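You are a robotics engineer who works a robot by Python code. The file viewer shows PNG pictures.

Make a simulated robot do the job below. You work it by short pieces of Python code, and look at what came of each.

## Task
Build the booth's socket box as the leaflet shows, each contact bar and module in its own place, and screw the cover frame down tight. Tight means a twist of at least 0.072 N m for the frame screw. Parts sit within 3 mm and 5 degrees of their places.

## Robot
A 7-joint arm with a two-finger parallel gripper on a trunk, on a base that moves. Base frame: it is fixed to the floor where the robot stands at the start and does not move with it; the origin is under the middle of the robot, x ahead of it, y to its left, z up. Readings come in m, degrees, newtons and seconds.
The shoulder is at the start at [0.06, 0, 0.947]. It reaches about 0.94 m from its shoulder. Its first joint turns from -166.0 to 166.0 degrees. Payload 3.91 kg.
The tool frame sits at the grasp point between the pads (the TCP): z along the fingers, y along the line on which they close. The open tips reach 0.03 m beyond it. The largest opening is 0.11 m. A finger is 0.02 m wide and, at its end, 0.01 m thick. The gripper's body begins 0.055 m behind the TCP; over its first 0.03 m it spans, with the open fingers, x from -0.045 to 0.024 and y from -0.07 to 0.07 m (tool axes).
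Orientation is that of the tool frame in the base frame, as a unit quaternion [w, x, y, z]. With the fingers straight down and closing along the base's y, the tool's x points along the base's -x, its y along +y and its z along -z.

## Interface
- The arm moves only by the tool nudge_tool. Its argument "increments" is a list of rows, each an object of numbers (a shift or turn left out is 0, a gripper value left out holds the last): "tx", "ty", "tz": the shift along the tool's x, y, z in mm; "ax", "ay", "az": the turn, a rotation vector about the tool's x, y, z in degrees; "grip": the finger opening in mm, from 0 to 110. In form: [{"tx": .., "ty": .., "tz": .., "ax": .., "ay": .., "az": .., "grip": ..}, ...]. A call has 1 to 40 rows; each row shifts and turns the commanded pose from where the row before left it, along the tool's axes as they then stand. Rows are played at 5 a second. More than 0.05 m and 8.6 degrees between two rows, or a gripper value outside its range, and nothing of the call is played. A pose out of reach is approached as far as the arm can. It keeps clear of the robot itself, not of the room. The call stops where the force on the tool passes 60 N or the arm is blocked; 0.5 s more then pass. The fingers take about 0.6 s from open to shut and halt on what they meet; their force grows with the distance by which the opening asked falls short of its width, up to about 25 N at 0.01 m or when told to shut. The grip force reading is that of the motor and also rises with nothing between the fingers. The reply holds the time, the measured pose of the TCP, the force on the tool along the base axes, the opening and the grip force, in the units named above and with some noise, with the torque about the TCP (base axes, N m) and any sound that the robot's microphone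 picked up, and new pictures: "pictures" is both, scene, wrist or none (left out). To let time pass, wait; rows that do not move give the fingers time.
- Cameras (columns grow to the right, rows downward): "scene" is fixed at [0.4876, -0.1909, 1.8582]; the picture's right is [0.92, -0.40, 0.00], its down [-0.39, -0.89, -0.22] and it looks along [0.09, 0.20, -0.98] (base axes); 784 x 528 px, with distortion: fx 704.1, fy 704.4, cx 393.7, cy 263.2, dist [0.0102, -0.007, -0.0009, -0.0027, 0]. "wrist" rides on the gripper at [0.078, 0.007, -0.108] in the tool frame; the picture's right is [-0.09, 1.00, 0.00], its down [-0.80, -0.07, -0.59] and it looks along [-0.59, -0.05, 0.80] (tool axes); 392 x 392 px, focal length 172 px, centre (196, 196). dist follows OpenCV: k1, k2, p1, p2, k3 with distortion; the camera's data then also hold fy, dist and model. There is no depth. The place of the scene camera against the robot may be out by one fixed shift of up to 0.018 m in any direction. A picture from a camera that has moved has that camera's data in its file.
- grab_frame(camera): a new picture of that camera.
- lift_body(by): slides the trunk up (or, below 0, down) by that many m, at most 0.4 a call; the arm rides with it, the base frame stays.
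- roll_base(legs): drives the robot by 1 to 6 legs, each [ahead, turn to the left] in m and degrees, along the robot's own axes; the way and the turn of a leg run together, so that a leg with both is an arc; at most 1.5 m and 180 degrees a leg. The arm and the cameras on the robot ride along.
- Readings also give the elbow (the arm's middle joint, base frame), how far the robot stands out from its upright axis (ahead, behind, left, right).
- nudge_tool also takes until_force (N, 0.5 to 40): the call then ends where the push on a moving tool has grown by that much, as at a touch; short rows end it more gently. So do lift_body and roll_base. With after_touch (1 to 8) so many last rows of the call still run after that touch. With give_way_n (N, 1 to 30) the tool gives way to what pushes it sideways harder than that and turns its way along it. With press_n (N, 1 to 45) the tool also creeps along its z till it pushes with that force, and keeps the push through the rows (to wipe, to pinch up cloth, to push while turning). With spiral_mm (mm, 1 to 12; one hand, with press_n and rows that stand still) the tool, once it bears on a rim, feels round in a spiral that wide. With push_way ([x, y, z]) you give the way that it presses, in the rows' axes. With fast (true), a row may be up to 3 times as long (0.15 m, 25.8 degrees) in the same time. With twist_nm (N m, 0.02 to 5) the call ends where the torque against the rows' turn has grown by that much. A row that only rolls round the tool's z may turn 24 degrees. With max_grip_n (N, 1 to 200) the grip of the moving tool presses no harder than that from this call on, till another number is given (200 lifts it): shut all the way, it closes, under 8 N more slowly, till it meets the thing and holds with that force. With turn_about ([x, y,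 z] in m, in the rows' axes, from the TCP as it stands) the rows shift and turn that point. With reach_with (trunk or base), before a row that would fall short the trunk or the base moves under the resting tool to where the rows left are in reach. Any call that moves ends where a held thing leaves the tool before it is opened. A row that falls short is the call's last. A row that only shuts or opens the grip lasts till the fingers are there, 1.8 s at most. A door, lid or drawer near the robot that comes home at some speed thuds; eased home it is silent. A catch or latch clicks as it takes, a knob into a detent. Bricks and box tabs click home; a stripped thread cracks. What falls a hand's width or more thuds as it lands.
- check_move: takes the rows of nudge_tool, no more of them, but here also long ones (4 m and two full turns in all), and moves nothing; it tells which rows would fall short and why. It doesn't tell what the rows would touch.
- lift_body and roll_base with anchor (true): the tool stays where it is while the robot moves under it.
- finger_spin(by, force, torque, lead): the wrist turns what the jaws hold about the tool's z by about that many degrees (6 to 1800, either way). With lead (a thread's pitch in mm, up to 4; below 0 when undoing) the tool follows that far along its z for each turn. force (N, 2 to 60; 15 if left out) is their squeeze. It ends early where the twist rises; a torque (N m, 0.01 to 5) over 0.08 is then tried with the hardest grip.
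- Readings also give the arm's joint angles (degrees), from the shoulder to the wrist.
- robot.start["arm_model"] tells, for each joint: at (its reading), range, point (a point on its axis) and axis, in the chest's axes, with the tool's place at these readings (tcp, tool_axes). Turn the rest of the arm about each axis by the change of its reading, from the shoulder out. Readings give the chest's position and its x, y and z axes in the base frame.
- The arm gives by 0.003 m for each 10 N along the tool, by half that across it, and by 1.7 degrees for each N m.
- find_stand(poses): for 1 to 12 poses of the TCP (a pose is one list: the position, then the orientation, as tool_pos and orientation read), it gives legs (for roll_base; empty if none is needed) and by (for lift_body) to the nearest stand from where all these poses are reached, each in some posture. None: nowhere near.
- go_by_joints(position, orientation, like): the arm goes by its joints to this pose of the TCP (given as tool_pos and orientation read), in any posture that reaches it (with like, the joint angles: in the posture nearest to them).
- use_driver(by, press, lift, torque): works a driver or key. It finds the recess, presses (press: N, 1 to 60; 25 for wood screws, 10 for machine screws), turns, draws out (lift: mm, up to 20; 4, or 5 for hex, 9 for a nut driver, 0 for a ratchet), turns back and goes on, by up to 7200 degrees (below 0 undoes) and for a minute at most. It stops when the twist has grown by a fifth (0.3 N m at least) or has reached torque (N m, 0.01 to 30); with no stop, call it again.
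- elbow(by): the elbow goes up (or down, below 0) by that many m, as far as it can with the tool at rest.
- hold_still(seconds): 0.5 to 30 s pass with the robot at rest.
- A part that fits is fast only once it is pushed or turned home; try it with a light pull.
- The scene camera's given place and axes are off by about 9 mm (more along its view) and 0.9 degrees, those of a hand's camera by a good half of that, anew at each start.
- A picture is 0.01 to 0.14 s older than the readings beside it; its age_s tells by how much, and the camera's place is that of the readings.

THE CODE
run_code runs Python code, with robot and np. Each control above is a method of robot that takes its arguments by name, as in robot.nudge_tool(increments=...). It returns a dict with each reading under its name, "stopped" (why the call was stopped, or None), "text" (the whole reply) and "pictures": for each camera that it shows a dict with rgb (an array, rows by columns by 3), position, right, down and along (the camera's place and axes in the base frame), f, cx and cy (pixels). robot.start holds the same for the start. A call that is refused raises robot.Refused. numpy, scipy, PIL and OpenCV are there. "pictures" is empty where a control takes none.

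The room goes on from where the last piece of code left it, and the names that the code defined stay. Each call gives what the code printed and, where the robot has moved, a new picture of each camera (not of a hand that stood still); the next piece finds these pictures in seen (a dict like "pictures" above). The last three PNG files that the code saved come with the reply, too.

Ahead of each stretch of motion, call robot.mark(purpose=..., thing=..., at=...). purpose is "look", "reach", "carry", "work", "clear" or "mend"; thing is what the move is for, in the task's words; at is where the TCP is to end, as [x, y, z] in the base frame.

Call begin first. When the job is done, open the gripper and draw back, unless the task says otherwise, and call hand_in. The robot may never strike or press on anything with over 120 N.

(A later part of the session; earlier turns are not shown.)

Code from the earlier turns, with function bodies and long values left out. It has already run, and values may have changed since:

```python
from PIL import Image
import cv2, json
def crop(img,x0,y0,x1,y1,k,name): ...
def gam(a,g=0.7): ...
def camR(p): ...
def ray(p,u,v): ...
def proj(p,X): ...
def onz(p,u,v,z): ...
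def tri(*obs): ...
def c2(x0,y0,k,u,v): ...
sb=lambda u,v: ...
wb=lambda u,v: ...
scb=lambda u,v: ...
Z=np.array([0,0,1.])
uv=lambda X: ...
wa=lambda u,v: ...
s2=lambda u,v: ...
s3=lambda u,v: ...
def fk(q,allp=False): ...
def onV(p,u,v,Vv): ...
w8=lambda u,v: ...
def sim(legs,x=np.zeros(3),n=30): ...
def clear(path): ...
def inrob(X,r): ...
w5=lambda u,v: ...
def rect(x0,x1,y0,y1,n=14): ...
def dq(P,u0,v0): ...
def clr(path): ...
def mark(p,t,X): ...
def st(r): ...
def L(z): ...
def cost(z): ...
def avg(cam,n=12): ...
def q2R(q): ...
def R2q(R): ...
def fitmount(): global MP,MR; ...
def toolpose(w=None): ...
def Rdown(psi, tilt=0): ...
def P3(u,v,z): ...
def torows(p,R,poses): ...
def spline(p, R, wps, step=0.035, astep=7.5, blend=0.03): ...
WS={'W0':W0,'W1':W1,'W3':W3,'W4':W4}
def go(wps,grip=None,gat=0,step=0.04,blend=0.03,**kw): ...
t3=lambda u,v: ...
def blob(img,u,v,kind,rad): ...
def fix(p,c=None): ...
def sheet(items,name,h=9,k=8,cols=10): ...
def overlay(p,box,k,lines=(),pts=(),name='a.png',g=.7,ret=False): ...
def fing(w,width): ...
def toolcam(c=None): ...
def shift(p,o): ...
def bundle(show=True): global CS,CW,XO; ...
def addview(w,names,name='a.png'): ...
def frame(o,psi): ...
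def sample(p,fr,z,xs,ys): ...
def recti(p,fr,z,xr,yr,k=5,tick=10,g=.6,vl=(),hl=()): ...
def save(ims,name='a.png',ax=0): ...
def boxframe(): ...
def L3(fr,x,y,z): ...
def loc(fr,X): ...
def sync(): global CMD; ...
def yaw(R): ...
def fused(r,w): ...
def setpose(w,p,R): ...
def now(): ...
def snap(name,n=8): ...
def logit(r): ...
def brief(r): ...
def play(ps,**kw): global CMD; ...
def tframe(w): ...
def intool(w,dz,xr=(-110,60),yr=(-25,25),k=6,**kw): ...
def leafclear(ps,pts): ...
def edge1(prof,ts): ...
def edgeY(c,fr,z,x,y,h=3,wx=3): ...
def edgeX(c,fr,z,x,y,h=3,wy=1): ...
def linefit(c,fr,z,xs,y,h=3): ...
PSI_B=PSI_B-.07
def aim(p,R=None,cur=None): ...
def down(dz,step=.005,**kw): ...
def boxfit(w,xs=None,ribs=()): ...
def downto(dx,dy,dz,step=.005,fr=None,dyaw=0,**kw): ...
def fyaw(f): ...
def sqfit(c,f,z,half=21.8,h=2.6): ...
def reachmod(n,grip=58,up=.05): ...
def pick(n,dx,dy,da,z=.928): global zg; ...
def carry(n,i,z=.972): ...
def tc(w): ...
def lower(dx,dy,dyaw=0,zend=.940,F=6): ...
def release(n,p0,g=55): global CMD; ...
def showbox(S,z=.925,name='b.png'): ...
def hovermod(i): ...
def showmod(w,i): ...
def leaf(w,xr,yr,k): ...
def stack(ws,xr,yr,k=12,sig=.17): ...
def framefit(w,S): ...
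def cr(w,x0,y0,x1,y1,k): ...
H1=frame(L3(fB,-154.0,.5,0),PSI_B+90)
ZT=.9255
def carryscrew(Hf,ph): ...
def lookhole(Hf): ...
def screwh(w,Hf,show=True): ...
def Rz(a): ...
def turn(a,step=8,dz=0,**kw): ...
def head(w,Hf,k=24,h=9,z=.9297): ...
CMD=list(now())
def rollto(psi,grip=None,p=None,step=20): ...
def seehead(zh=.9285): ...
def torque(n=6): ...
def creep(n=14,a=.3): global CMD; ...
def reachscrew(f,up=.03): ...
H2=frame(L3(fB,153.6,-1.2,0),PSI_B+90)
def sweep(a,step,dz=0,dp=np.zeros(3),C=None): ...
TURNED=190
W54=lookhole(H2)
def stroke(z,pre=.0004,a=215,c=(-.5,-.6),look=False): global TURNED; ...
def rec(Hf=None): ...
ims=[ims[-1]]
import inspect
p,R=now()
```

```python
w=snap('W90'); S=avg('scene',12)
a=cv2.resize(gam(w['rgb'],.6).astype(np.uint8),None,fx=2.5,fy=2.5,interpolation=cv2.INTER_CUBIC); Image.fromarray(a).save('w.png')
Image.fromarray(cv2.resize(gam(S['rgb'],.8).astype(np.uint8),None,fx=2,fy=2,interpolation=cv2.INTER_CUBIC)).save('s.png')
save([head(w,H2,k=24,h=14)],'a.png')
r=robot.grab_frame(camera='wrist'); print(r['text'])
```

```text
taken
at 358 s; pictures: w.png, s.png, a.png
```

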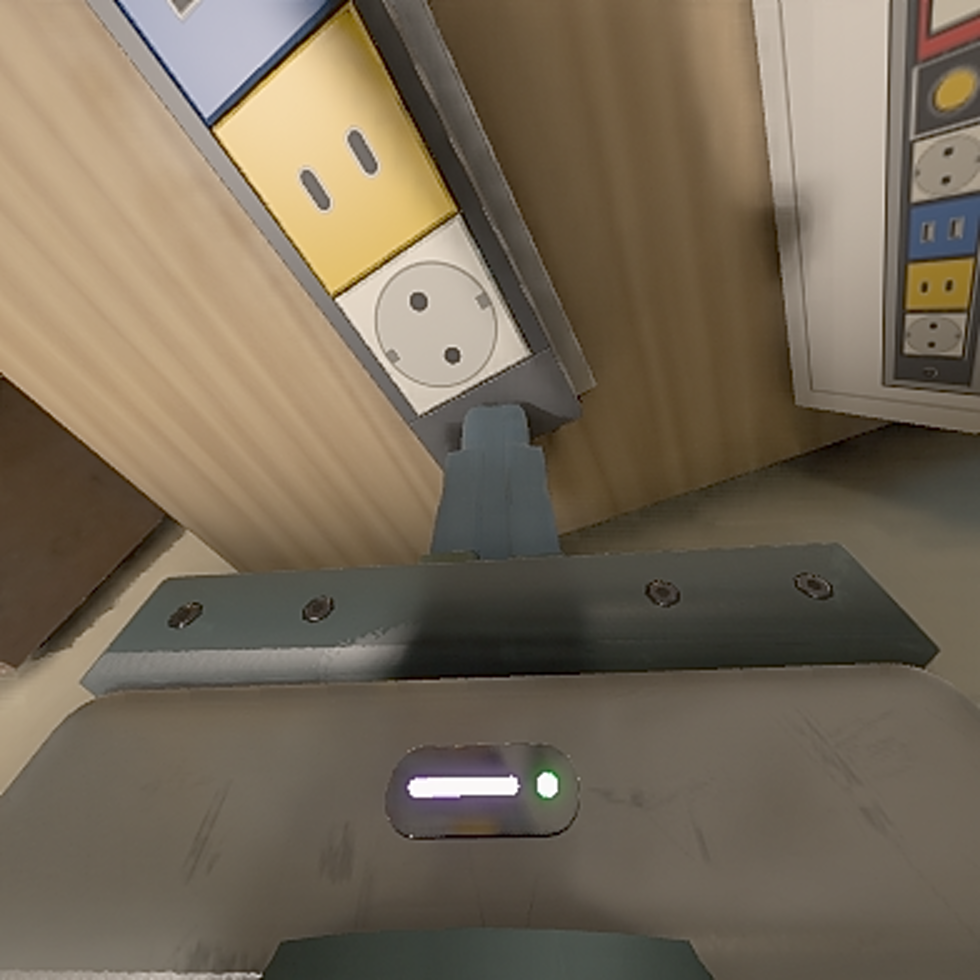

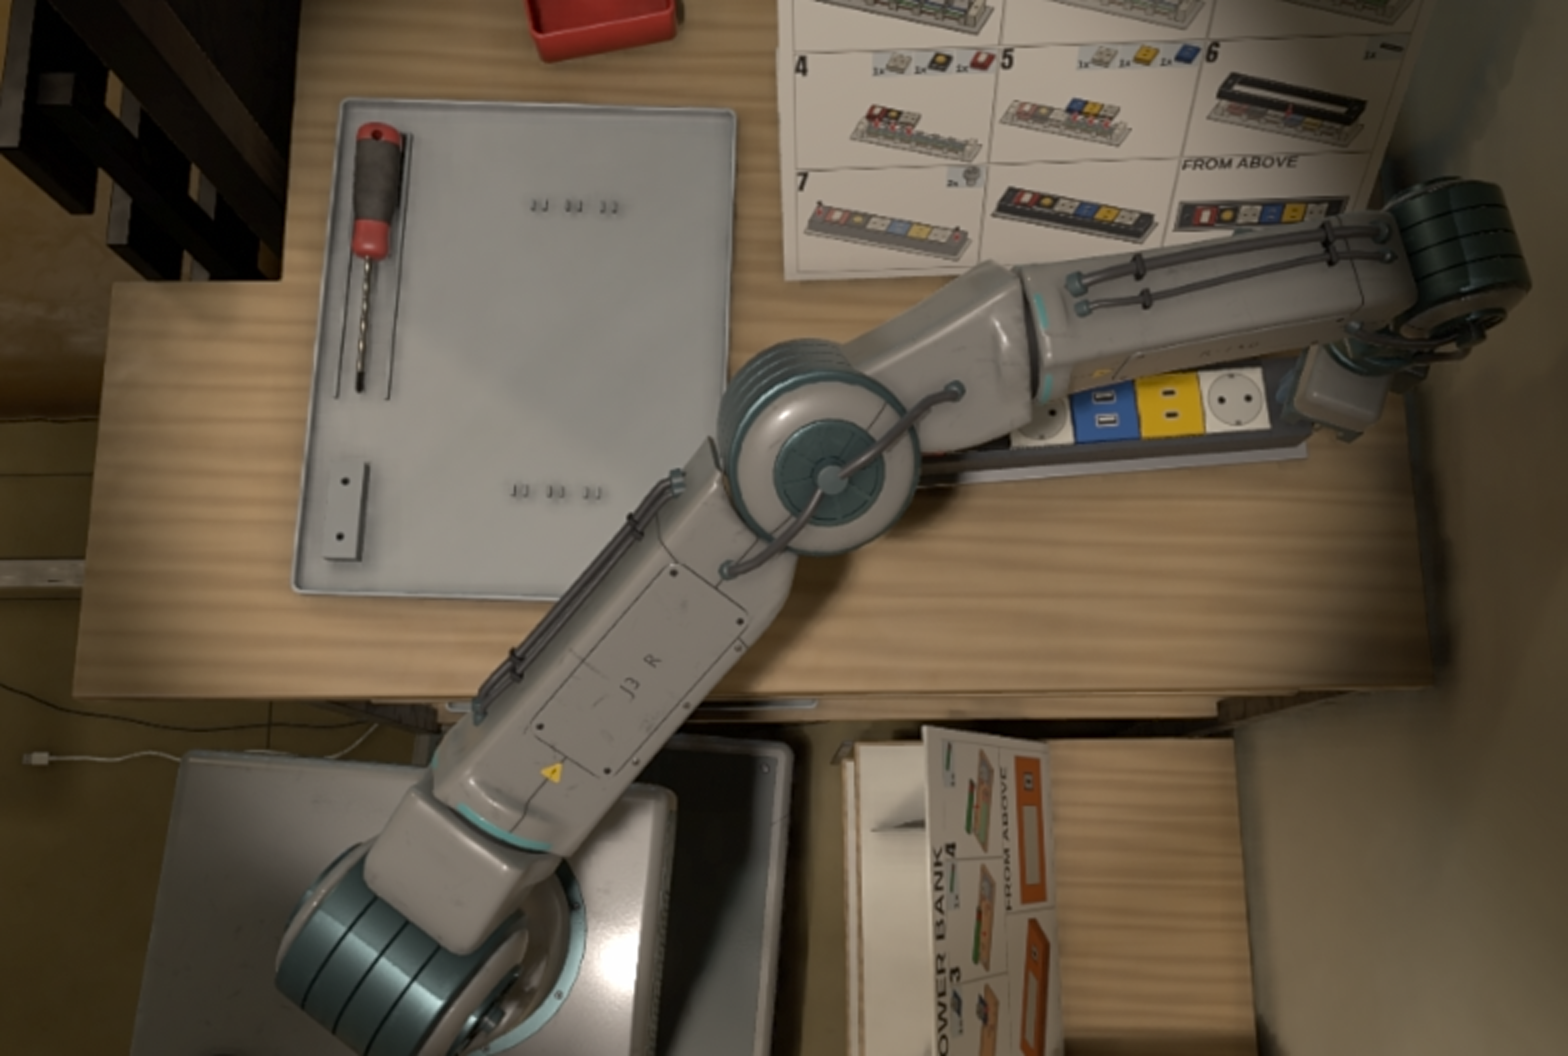

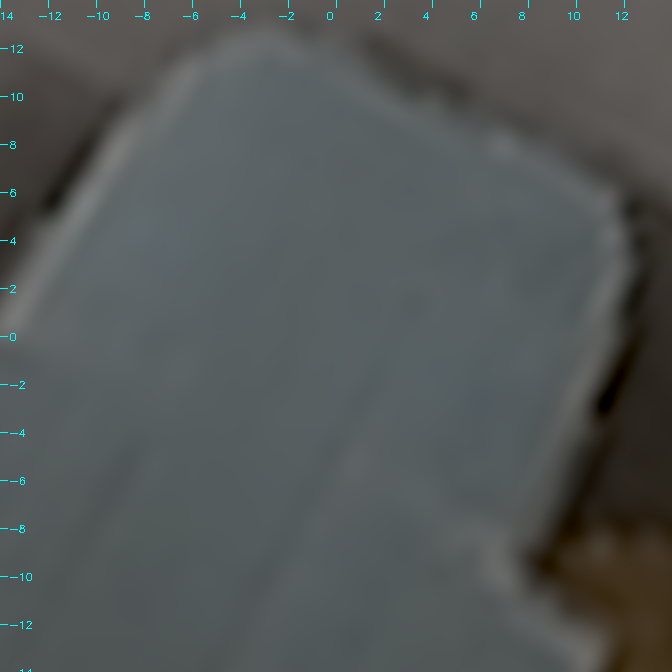

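```python
CMD=list(now())
tgt=L3(H2,0.3,-0.5,.9595)
mark('mend','frame screw',tgt)
ps=[[CMD[0]+.002*Z,CMD[1],None]]
r=play(ps+rollto(PSI_B+90,grip=18,p=tgt+.001*Z))
w=snap('W91')
save([head(w,H2,k=24,h=14,z=ZT)],'a.png')
print(list(WS.keys())[-25:])
```

```text
t 359.8 uvz [0.8799 0.319  0.9604] err [ 0.2 -0.  -0.1] [ 0.29  0.   -0.27] F [0.6, 0.7, 0.8] T [0.01, 0.01, 0.0] w 0.0179 0.1 q [ 35.  62. -50.  48.  43.  84. -79.] chest 1.0145 []
['Wyellow', 'Wh4', 'W31', 'WwhiteB', 'Wh5', 'W33', 'W34', 'W35', 'W36', 'W37', 'W38', 'W39', 'W40', 'Ws', 'Ws2', 'Wh', 'Wa', 'Wb', 'Wc', 'Wd', 'We', 'Wf', 'Wg2', 'W90', 'W91']
at 360 s; pictures: scene, wrist, a.png
```

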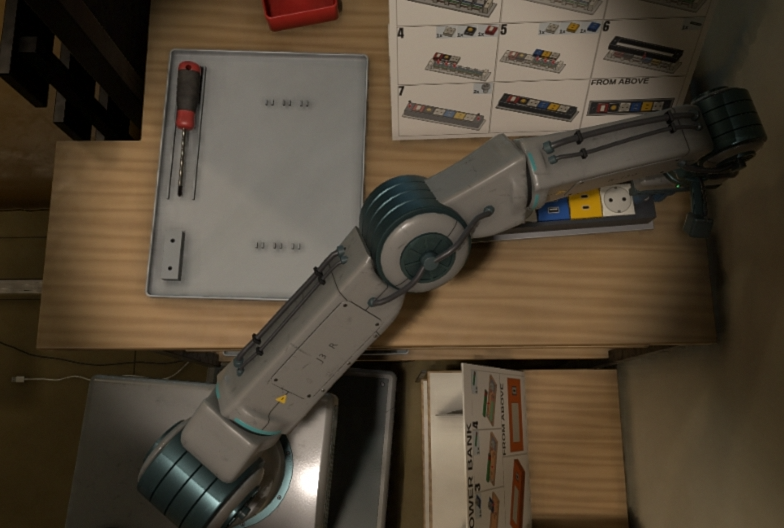

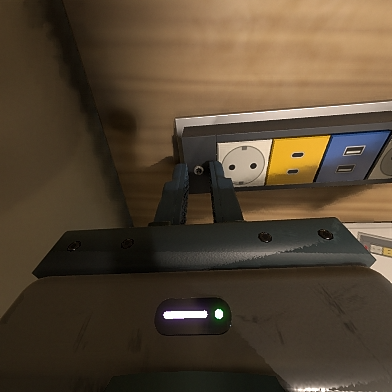

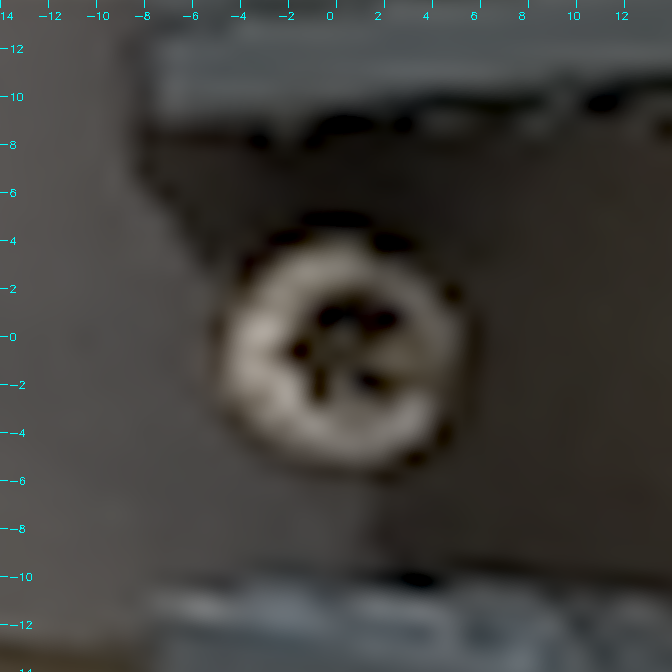

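```python
ims=[]
for k in ['Wa','Wb','Wc','Wd','We','Wf','Wg2','W91']:
    w=WS[k]; c=fix(w)['position']; Hf=H1 if uv(c)[0]<.72 else H2
    print(k,'H1' if Hf is H1 else 'H2',loc(Hf,c))
    ims.append(head(w,Hf,k=16,h=11,z=ZT))
save([np.concatenate(ims[:4],1),np.concatenate(ims[4:],1)],'a.png')
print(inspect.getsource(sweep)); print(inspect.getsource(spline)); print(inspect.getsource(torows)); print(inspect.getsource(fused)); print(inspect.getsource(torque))
print(robot.start['arm_model'])
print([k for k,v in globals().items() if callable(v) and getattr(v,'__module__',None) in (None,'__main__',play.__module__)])
```

```text
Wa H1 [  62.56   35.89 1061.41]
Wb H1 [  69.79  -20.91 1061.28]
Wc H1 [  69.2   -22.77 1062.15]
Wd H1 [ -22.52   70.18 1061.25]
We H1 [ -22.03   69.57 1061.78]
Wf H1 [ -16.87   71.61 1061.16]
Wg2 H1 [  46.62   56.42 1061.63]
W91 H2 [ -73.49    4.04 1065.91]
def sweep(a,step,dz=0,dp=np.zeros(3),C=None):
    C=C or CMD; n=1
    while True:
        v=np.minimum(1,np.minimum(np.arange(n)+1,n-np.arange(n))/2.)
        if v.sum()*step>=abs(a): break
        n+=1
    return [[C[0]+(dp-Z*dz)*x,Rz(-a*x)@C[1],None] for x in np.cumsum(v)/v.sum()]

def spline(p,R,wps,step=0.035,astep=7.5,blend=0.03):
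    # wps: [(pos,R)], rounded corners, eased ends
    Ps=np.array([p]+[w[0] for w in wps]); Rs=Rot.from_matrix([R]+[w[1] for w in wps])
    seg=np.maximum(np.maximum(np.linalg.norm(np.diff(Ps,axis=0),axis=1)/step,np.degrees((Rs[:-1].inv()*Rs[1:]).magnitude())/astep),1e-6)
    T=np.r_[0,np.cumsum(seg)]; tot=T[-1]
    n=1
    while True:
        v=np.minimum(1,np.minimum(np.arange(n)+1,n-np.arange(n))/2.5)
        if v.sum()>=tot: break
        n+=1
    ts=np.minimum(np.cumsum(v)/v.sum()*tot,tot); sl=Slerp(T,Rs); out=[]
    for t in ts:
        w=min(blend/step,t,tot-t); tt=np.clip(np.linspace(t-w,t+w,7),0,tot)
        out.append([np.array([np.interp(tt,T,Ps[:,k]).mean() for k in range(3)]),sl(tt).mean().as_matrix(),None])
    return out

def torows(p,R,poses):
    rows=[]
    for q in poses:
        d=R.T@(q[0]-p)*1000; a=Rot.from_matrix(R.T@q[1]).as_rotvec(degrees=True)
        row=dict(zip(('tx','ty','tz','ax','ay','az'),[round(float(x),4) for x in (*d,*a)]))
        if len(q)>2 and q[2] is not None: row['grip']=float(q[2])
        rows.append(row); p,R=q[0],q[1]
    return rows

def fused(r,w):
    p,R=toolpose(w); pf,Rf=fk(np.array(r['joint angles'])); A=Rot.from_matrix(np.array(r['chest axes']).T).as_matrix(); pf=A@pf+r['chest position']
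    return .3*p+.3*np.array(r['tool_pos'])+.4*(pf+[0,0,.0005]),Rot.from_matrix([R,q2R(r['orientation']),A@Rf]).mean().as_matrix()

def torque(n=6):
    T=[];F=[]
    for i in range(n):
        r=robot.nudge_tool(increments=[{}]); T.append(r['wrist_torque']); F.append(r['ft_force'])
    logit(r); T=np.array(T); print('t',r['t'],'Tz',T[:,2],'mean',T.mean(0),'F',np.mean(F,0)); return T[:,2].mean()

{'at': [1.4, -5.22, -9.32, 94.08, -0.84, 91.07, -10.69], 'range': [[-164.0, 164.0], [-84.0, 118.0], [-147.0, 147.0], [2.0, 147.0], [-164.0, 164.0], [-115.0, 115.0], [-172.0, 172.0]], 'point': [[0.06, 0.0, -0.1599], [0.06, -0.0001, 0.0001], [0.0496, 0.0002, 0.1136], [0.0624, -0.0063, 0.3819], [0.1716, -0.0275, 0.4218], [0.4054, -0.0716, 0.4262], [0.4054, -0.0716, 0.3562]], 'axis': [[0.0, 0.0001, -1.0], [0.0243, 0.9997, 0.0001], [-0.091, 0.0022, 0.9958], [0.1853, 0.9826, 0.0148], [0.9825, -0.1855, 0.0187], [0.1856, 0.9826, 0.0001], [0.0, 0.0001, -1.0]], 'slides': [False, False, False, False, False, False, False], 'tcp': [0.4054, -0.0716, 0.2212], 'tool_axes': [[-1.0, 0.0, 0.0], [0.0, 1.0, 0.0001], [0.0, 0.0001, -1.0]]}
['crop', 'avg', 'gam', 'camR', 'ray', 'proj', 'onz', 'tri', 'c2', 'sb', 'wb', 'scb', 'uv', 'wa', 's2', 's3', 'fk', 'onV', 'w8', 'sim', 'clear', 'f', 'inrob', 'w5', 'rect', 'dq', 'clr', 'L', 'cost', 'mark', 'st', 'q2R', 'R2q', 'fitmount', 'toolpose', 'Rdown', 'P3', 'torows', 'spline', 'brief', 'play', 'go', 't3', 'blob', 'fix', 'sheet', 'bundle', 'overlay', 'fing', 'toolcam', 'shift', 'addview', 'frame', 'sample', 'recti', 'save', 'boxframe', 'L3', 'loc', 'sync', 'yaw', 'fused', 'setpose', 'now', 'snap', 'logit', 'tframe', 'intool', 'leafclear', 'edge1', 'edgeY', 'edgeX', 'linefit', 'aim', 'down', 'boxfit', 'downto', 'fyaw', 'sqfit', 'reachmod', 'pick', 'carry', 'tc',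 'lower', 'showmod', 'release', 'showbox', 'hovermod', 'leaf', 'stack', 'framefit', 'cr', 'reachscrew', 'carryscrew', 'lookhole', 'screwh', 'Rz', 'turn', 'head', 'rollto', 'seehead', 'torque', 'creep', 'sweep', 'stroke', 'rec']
at 360 s; pictures: a.png
```

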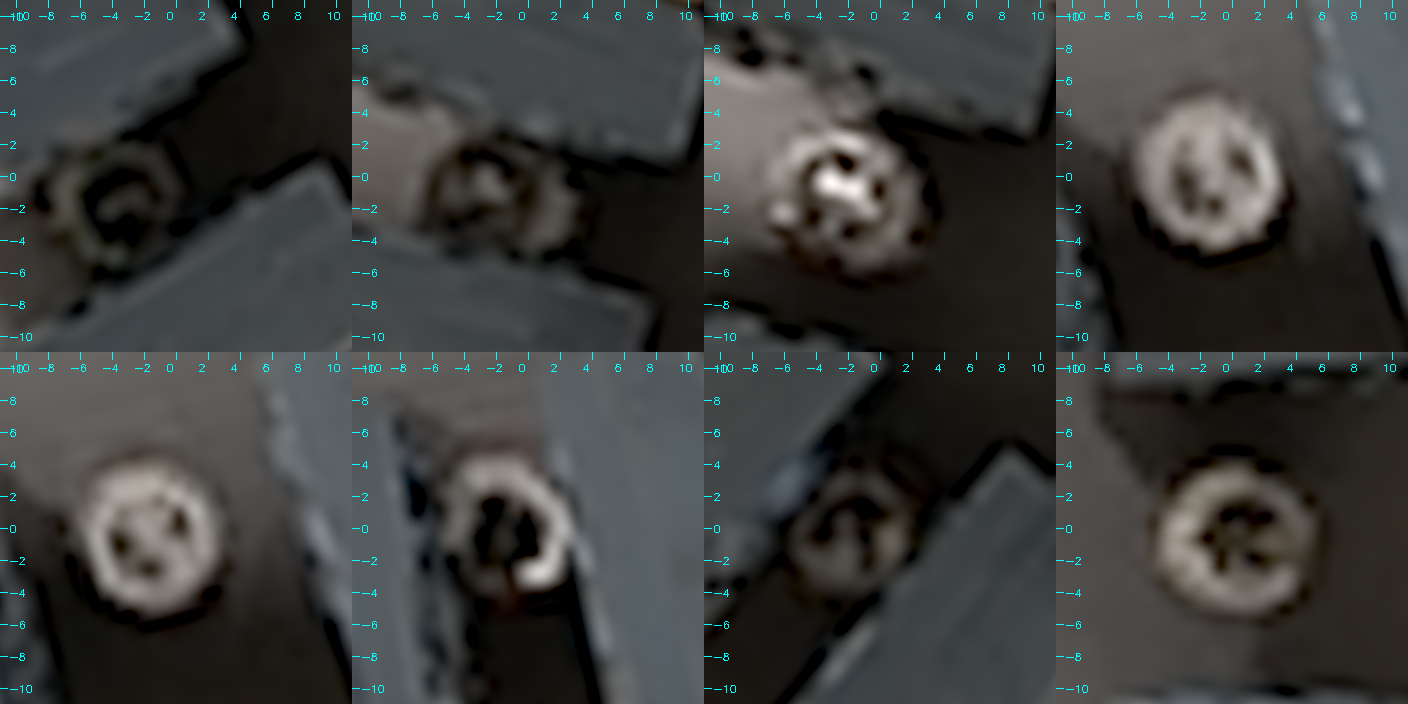

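```python
p=L3(H2,0.1,-0.6,.9560)
mark('work','frame screw',p)
ps=sweep(-25,15,dp=p-CMD[0]); ps[0][2]=15
r=play(ps); print(loc(H2,now()[0]))
w0=snap('W92')
r=play([[CMD[0],CMD[1],0]]); print(loc(H2,now()[0]))
w1=snap('W93')
save([head(w0,H2,k=20,h=12,z=ZT),head(w1,H2,k=20,h=12,z=ZT)],'a.png',1)
```

```text
Traceback (most recent call last):
  File "code102", line 4, in <module>
    r=play(ps); print(loc(H2,now()[0]))
  File "code26", line 21, in play
    r=robot.nudge_tool(increments=torows(*CMD,ps),**kw); logit(r)
Refused: row 2 steps farther than a row can; nothing moved
at 360 s; pictures: scene, wrist
```

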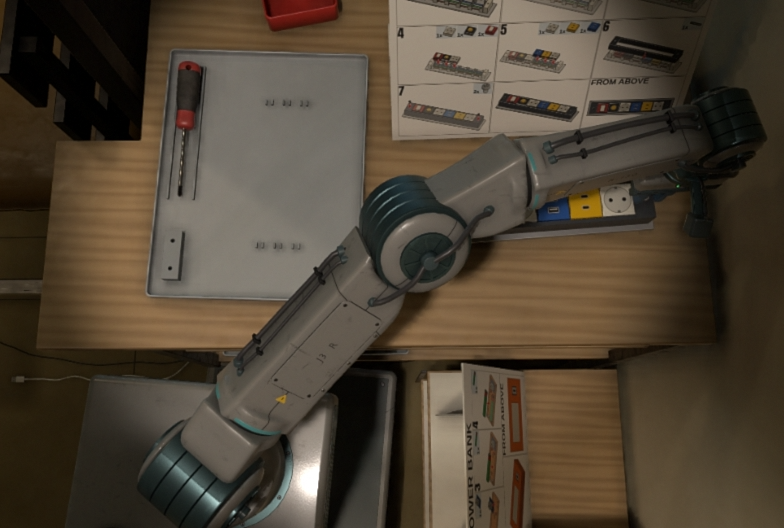

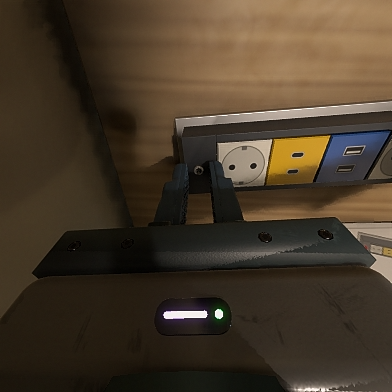

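```python
r=go([(p,Rdown(PSI_B+115))],grip=15); print(loc(H2,now()[0]))
w0=snap('W92')
r=play([[CMD[0],CMD[1],0]]); print(loc(H2,now()[0]))
w1=snap('W93')
save([head(w0,H2,k=20,h=12,z=ZT),head(w1,H2,k=20,h=12,z=ZT)],'a.png',1)
```

```text
t 361.2 uvz [0.8807 0.3188 0.9562] err [0.8 0.  0.2] [0.08 0.08 0.05] F [-0.6, 0.4, -0.5] T [-0.02, -0.01, -0.02] w 0.0149 0.1 q [  36.   61.  -45.   48.   39.   82. -103.] chest 1.0145 []
[  0.07  -1.42 956.18]
t 361.8 uvz [0.8801 0.3188 0.9564] err [0.3 0.  0.4] [-0.02  0.1   0.07] F [-2.8, -0.6, 1.3] T [-0.01, 0.07, -0.01] w 0.0074 25.1 q [  36.   61.  -45.   48.   39.   82. -102.] chest 1.0145 ['mean force: [-1.45, -0.4, 0.15]']
[  0.1   -0.87 956.37]
at 362 s; pictures: scene, wrist, a.png
```

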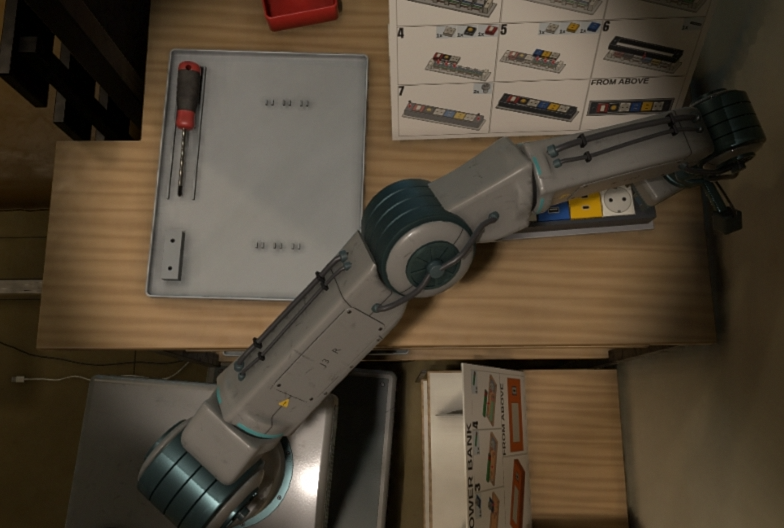

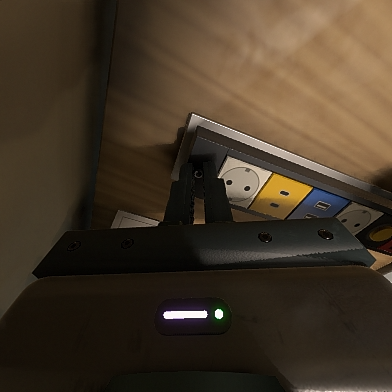

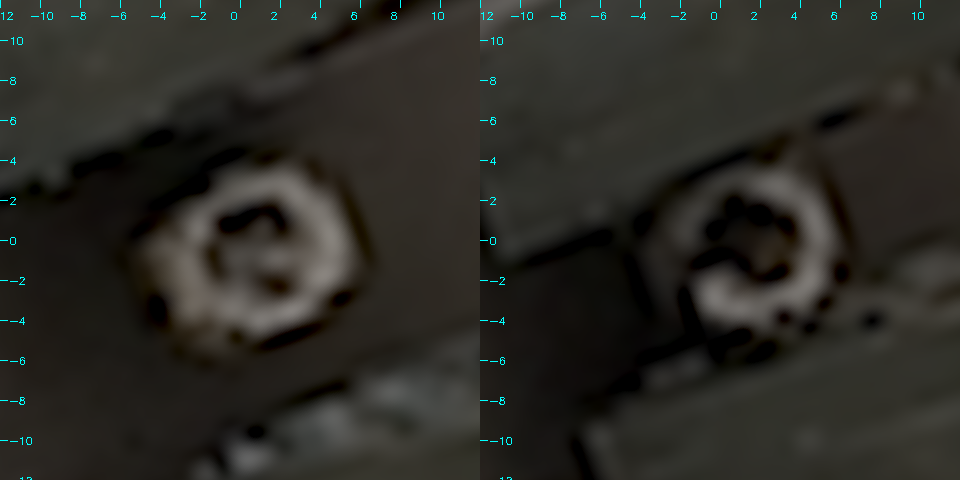

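```python
def fwd(a=215,tw=.1):
    global TURNED
    ps=sweep(a,15,.0003)
    r=robot.nudge_tool(increments=torows(*CMD,ps),twist_nm=tw); logit(r)
    if r['stopped']: CMD[:]=now(); brief(r); print(yaw(now()[1])-PSI_B); return False
    CMD[:]=ps[-1][:2]; TURNED+=a; brief(r); return True
def back(a=215):
    ps=[[CMD[0],CMD[1],15]]+sweep(-a,23.5,-.0003); play(ps)
    return snap('Wk%d'%TURNED)
if fwd():
    w2=back(); print(loc(H2,now()[0]))
    save([head(w0,H2,k=20,h=12,z=ZT),head(w2,H2,k=20,h=12,z=ZT)],'a.png',1)
```

```text
t 365.4 uvz [0.8803 0.3189 0.9558] err [0.4 0.1 0.1] [0.06 0.12 0.06] F [-0.6, -0.7, -0.3] T [0.01, 0.01, 0.01] w 0.0074 25.1 q [ 30.  69. -71.  48.  62.  91. 105.] chest 1.0143 []
t 368.6 uvz [0.8805 0.3187 0.9556] err [ 0.7 -0.1 -0.4] [ 0.05 -0.36 -0.42] F [0.1, -0.8, 0.3] T [0.0, 0.01, -0.03] w 0.0147 0.1 q [  36.   61.  -46.   48.   40.   83. -104.] chest 1.0134 []
[ -0.02  -1.25 955.61]
at 369 s; pictures: scene, wrist, a.png
```

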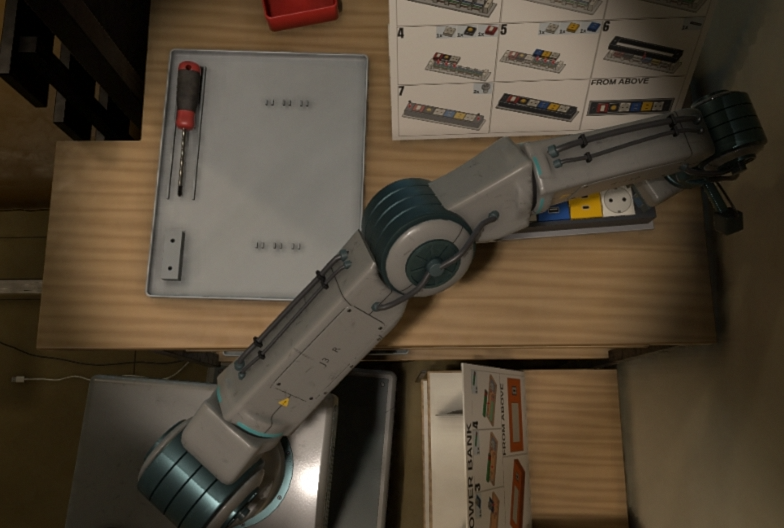

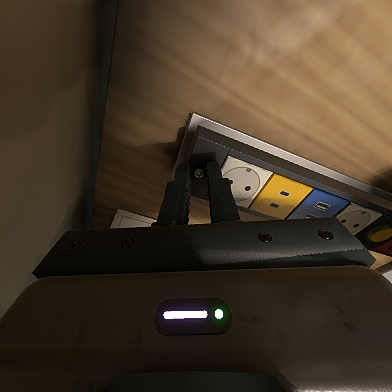

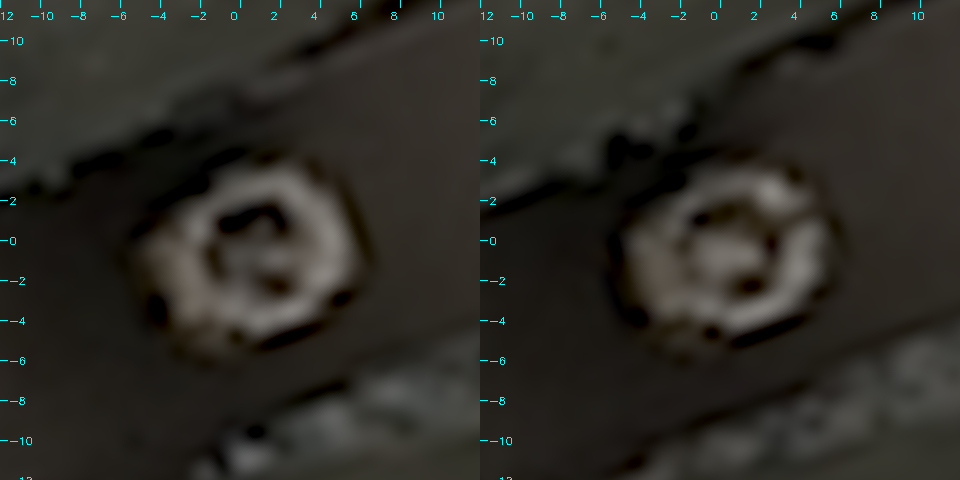

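```python
ws=[w0,w2]
for i in range(2):
    r=play([[CMD[0],CMD[1],0]])
    if r['gripper_width']<.0065 or not fwd(): break
    ws.append(back()); print(loc(H2,now()[0]))
save([head(x,H2,k=20,h=9,z=ZT) for x in ws],'a.png',1)
```

```text
t 369.1 uvz [0.8808 0.3186 0.9556] err [ 1.  -0.2 -0.4] [-0.08 -0.17 -0.12] F [-0.7, -0.5, 0.1] T [0.01, 0.03, -0.01] w 0.0077 24.7 q [  36.   61.  -46.   48.   40.   83. -103.] chest 1.0134 ['mean force: [-0.86, 0.01, 0.28]']
t 372.7 uvz [0.8796 0.3194 0.9554] err [-0.2  0.6 -0.3] [0.13 0.1  0.05] F [-2.0, -0.1, 0.7] T [0.0, 0.08, 0.01] w 0.0076 25.4 q [ 31.  69. -71.  48.  62.  91. 106.] chest 1.0129 []
t 375.8 uvz [0.8804 0.3184 0.9553] err [ 0.6 -0.3 -0.7] [-0.11  0.01 -0.25] F [0.8, 0.4, -0.4] T [0.01, 0.03, -0.02] w 0.0145 0.1 q [  36.   61.  -47.   48.   40.   83. -104.] chest 1.0126 []
[ -0.28  -1.13 955.28]
t 376.3 uvz [0.8797 0.3197 0.9554] err [-0.1  0.9 -0.6] [-0.13  0.05 -0.28] F [1.0, -0.4, -0.7] T [0.02, -0.02, 0.0] w 0.0078 25.0 q [  36.   61.  -47.   48.   40.   83. -103.] chest 1.0126 ['mean force: [0.28, -0.04, -0.59]']
t 380.3 uvz [0.8805 0.3196 0.9555] err [ 0.7  0.8 -0.2] [0.23 0.21 0.18] F [0.0, 0.4, 0.3] T [0.03, 0.0, 0.02] w 0.0078 25.1 q [ 30.  70. -72.  48.  64.  91. 105.] chest 1.015 []
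t 383.5 uvz [0.8803 0.3199 0.9559] err [ 0.5  1.1 -0.1] [ 0.13 -0.16 -0.4 ] F [0.7, 0.6, 0.0] T [0.0, 0.02, -0.02] w 0.0145 0.1 q [  36.   61.  -47.   49.   41.   83. -104.] chest 1.0149 []
[  1.13  -1.15 955.91]
at 383 s; pictures: scene, wrist, a.png
```

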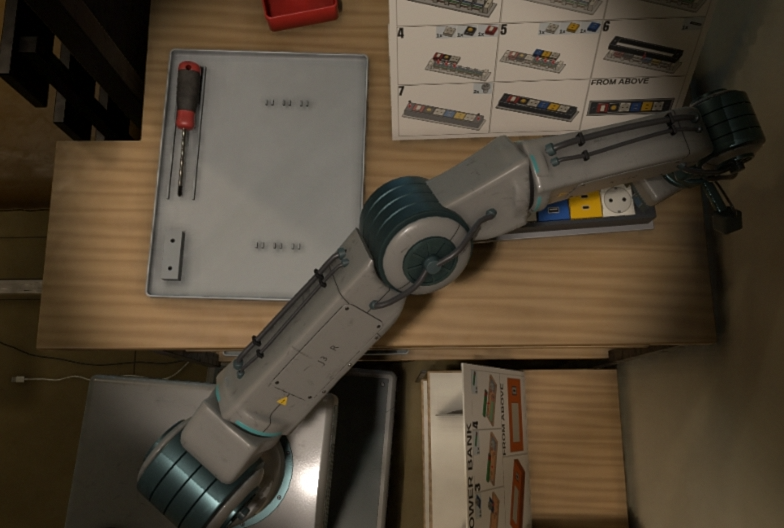

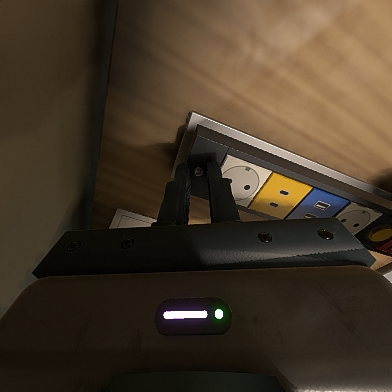

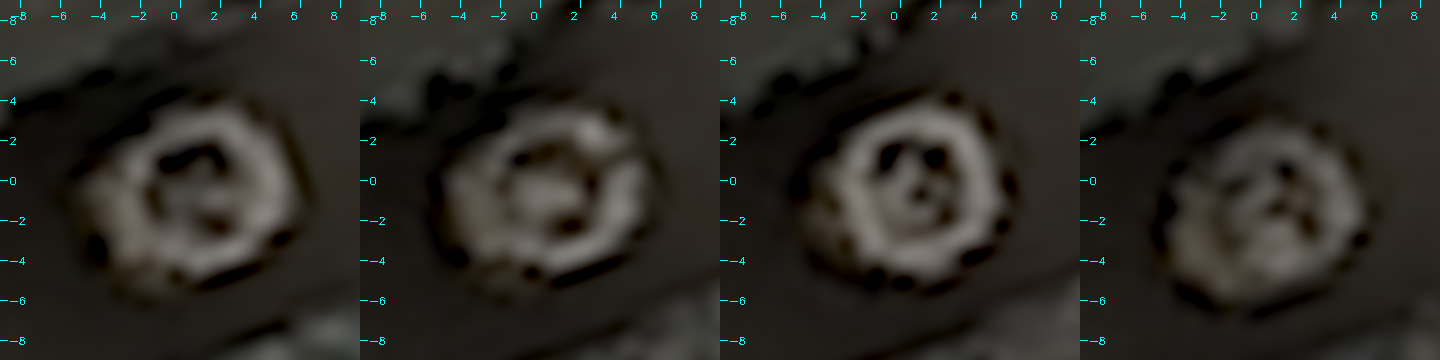

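```python
S60=avg('scene',16)
fU=frame([0,0,0],-23.05)
save([recti(fix(S60),fU,.9015,(140,300),(300,620),k=3.5,tick=20,g=.55)],'a.png')
for k,w in WS.items():
    c=uv(w['position'])
    if c[0]<.42: print(k,c,np.round(uv(w['along']),2))
save([cv2.resize(gam(WS[k]['rgb'],.5).astype(np.uint8),None,fx=2,fy=2,interpolation=cv2.INTER_CUBIC) for k in ('Ws','Ws2')],'b.png',1)
```

```text
W0 [0.3268 0.0691 1.2767] [ 0.56  0.18 -0.8 ]
W1 [ 0.2924 -0.0941  1.2773] [ 0.59 -0.1  -0.8 ]
W3 [0.3912 0.215  1.276 ] [ 0.1   0.59 -0.8 ]
W4 [0.3914 0.2144 1.4749] [ 0.1   0.59 -0.8 ]
W6 [0.3775 0.2872 1.0837] [ 0.07  0.59 -0.8 ]
W7 [0.3811 0.2667 1.0442] [ 0.07  0.59 -0.8 ]
W8 [0.3784 0.265  1.0317] [ 0.07  0.59 -0.8 ]
Wg0 [0.3802 0.2632 1.0314] [ 0.07  0.59 -0.8 ]
Wg1 [0.3785 0.2651 1.0857] [ 0.07  0.59 -0.81]
W13 [0.3298 0.2645 1.0469] [ 0.07  0.59 -0.8 ]
W17 [0.3546 0.2663 1.0451] [ 0.07  0.59 -0.8 ]
Wred [0.2788 0.2609 1.066 ] [ 0.06  0.59 -0.8 ]
Wblack [0.2529 0.4375 1.0646] [ 0.2   0.56 -0.81]
WwhiteA [0.2555 0.3234 1.0651] [ 0.15  0.58 -0.8 ]
Wblue [0.2751 0.2037 1.0618] [ 0.07  0.59 -0.8 ]
Wyellow [0.2818 0.3768 1.0639] [ 0.06  0.59 -0.8 ]
WwhiteB [0.2917 0.1413 1.0619] [-0.14  0.58 -0.8 ]
Ws [0.2044 0.1452 1.0496] [ 0.07  0.59 -0.8 ]
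Ws2 [0.2045 0.1439 1.0381] [ 0.07  0.59 -0.8 ]
at 383 s; pictures: a.png, b.png
```

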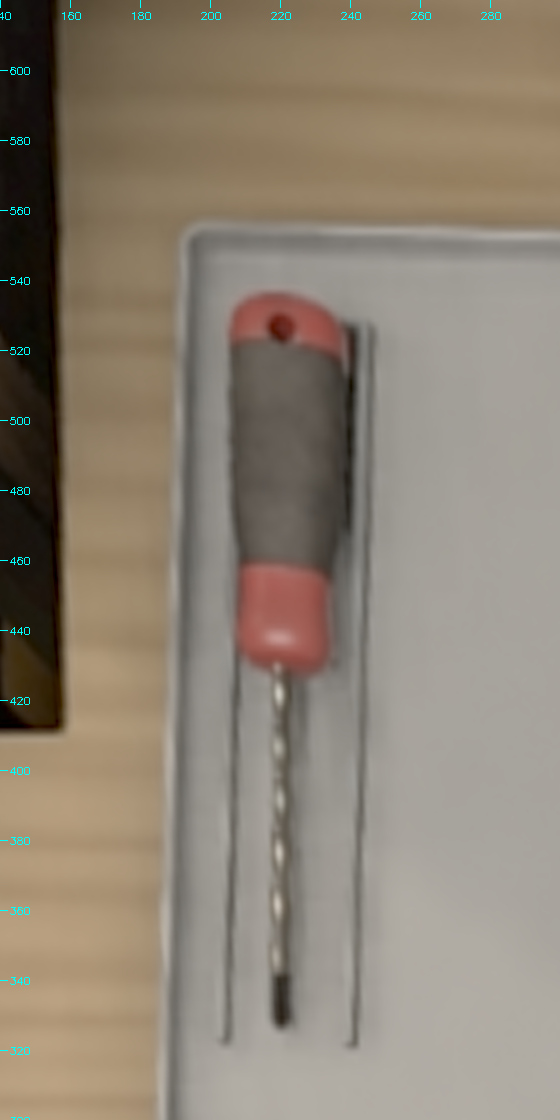

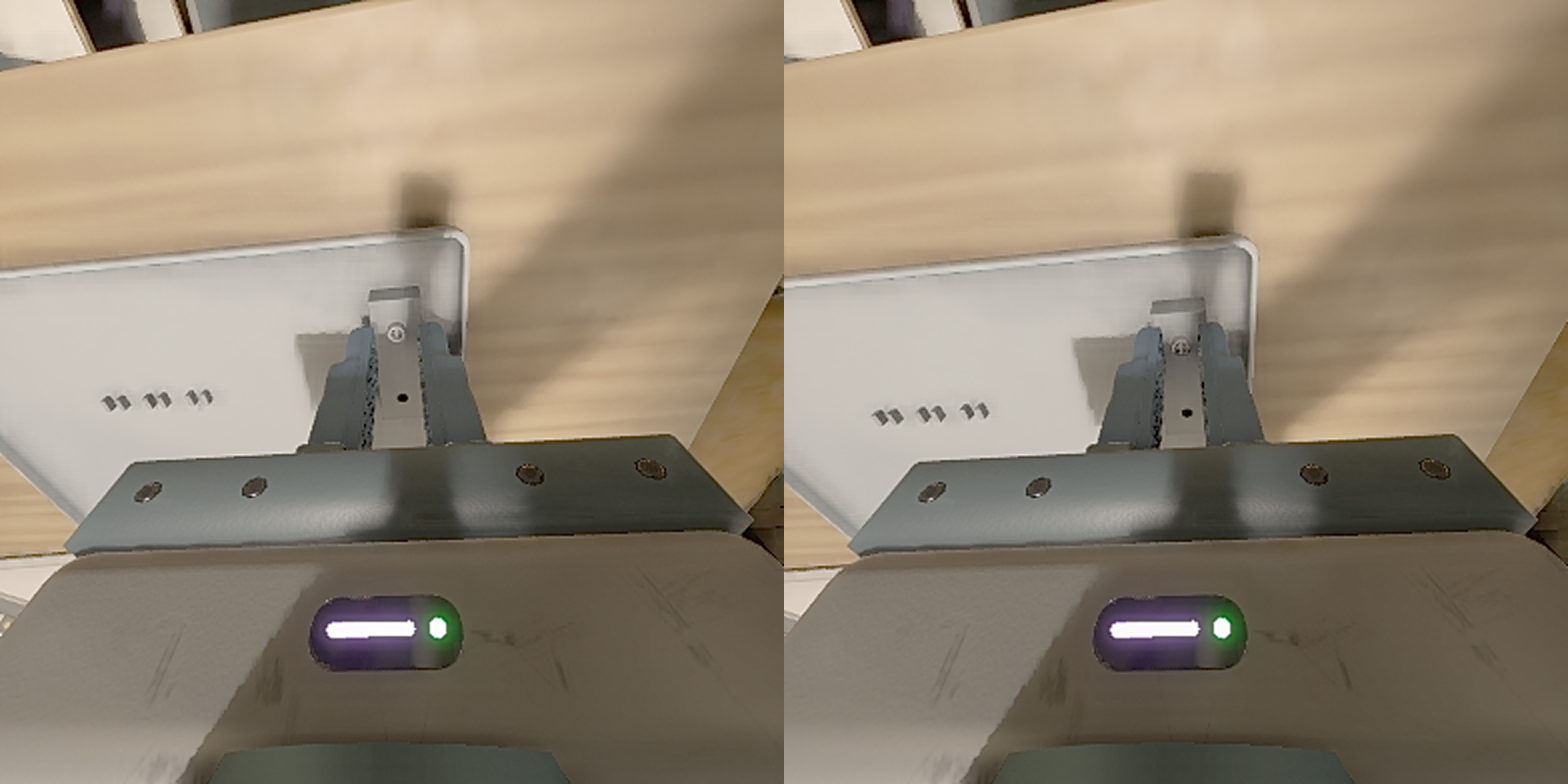

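```python
a=gam(S60['rgb'][:200,:260],.38).astype(np.uint8); a=cv2.resize(a,None,fx=5,fy=5,interpolation=cv2.INTER_CUBIC); Image.fromarray(a).save('a.png')
def draw(w,k=2):
    a=np.ascontiguousarray(cv2.resize(gam(np.asarray(w['rgb'],np.float32),.5).astype(np.uint8),None,fx=k,fy=k,interpolation=cv2.INTER_CUBIC))
    return a
save([np.concatenate([draw(WS[k]) for k in ('W3','W4')],1),np.concatenate([draw(WS[k]) for k in ('Wblack','Wyellow')],1)],'b.png')
print(uv(fix(S60)['position']))
```

```text
[0.5245 0.0152 1.8642]
at 383 s; pictures: a.png, b.png
```

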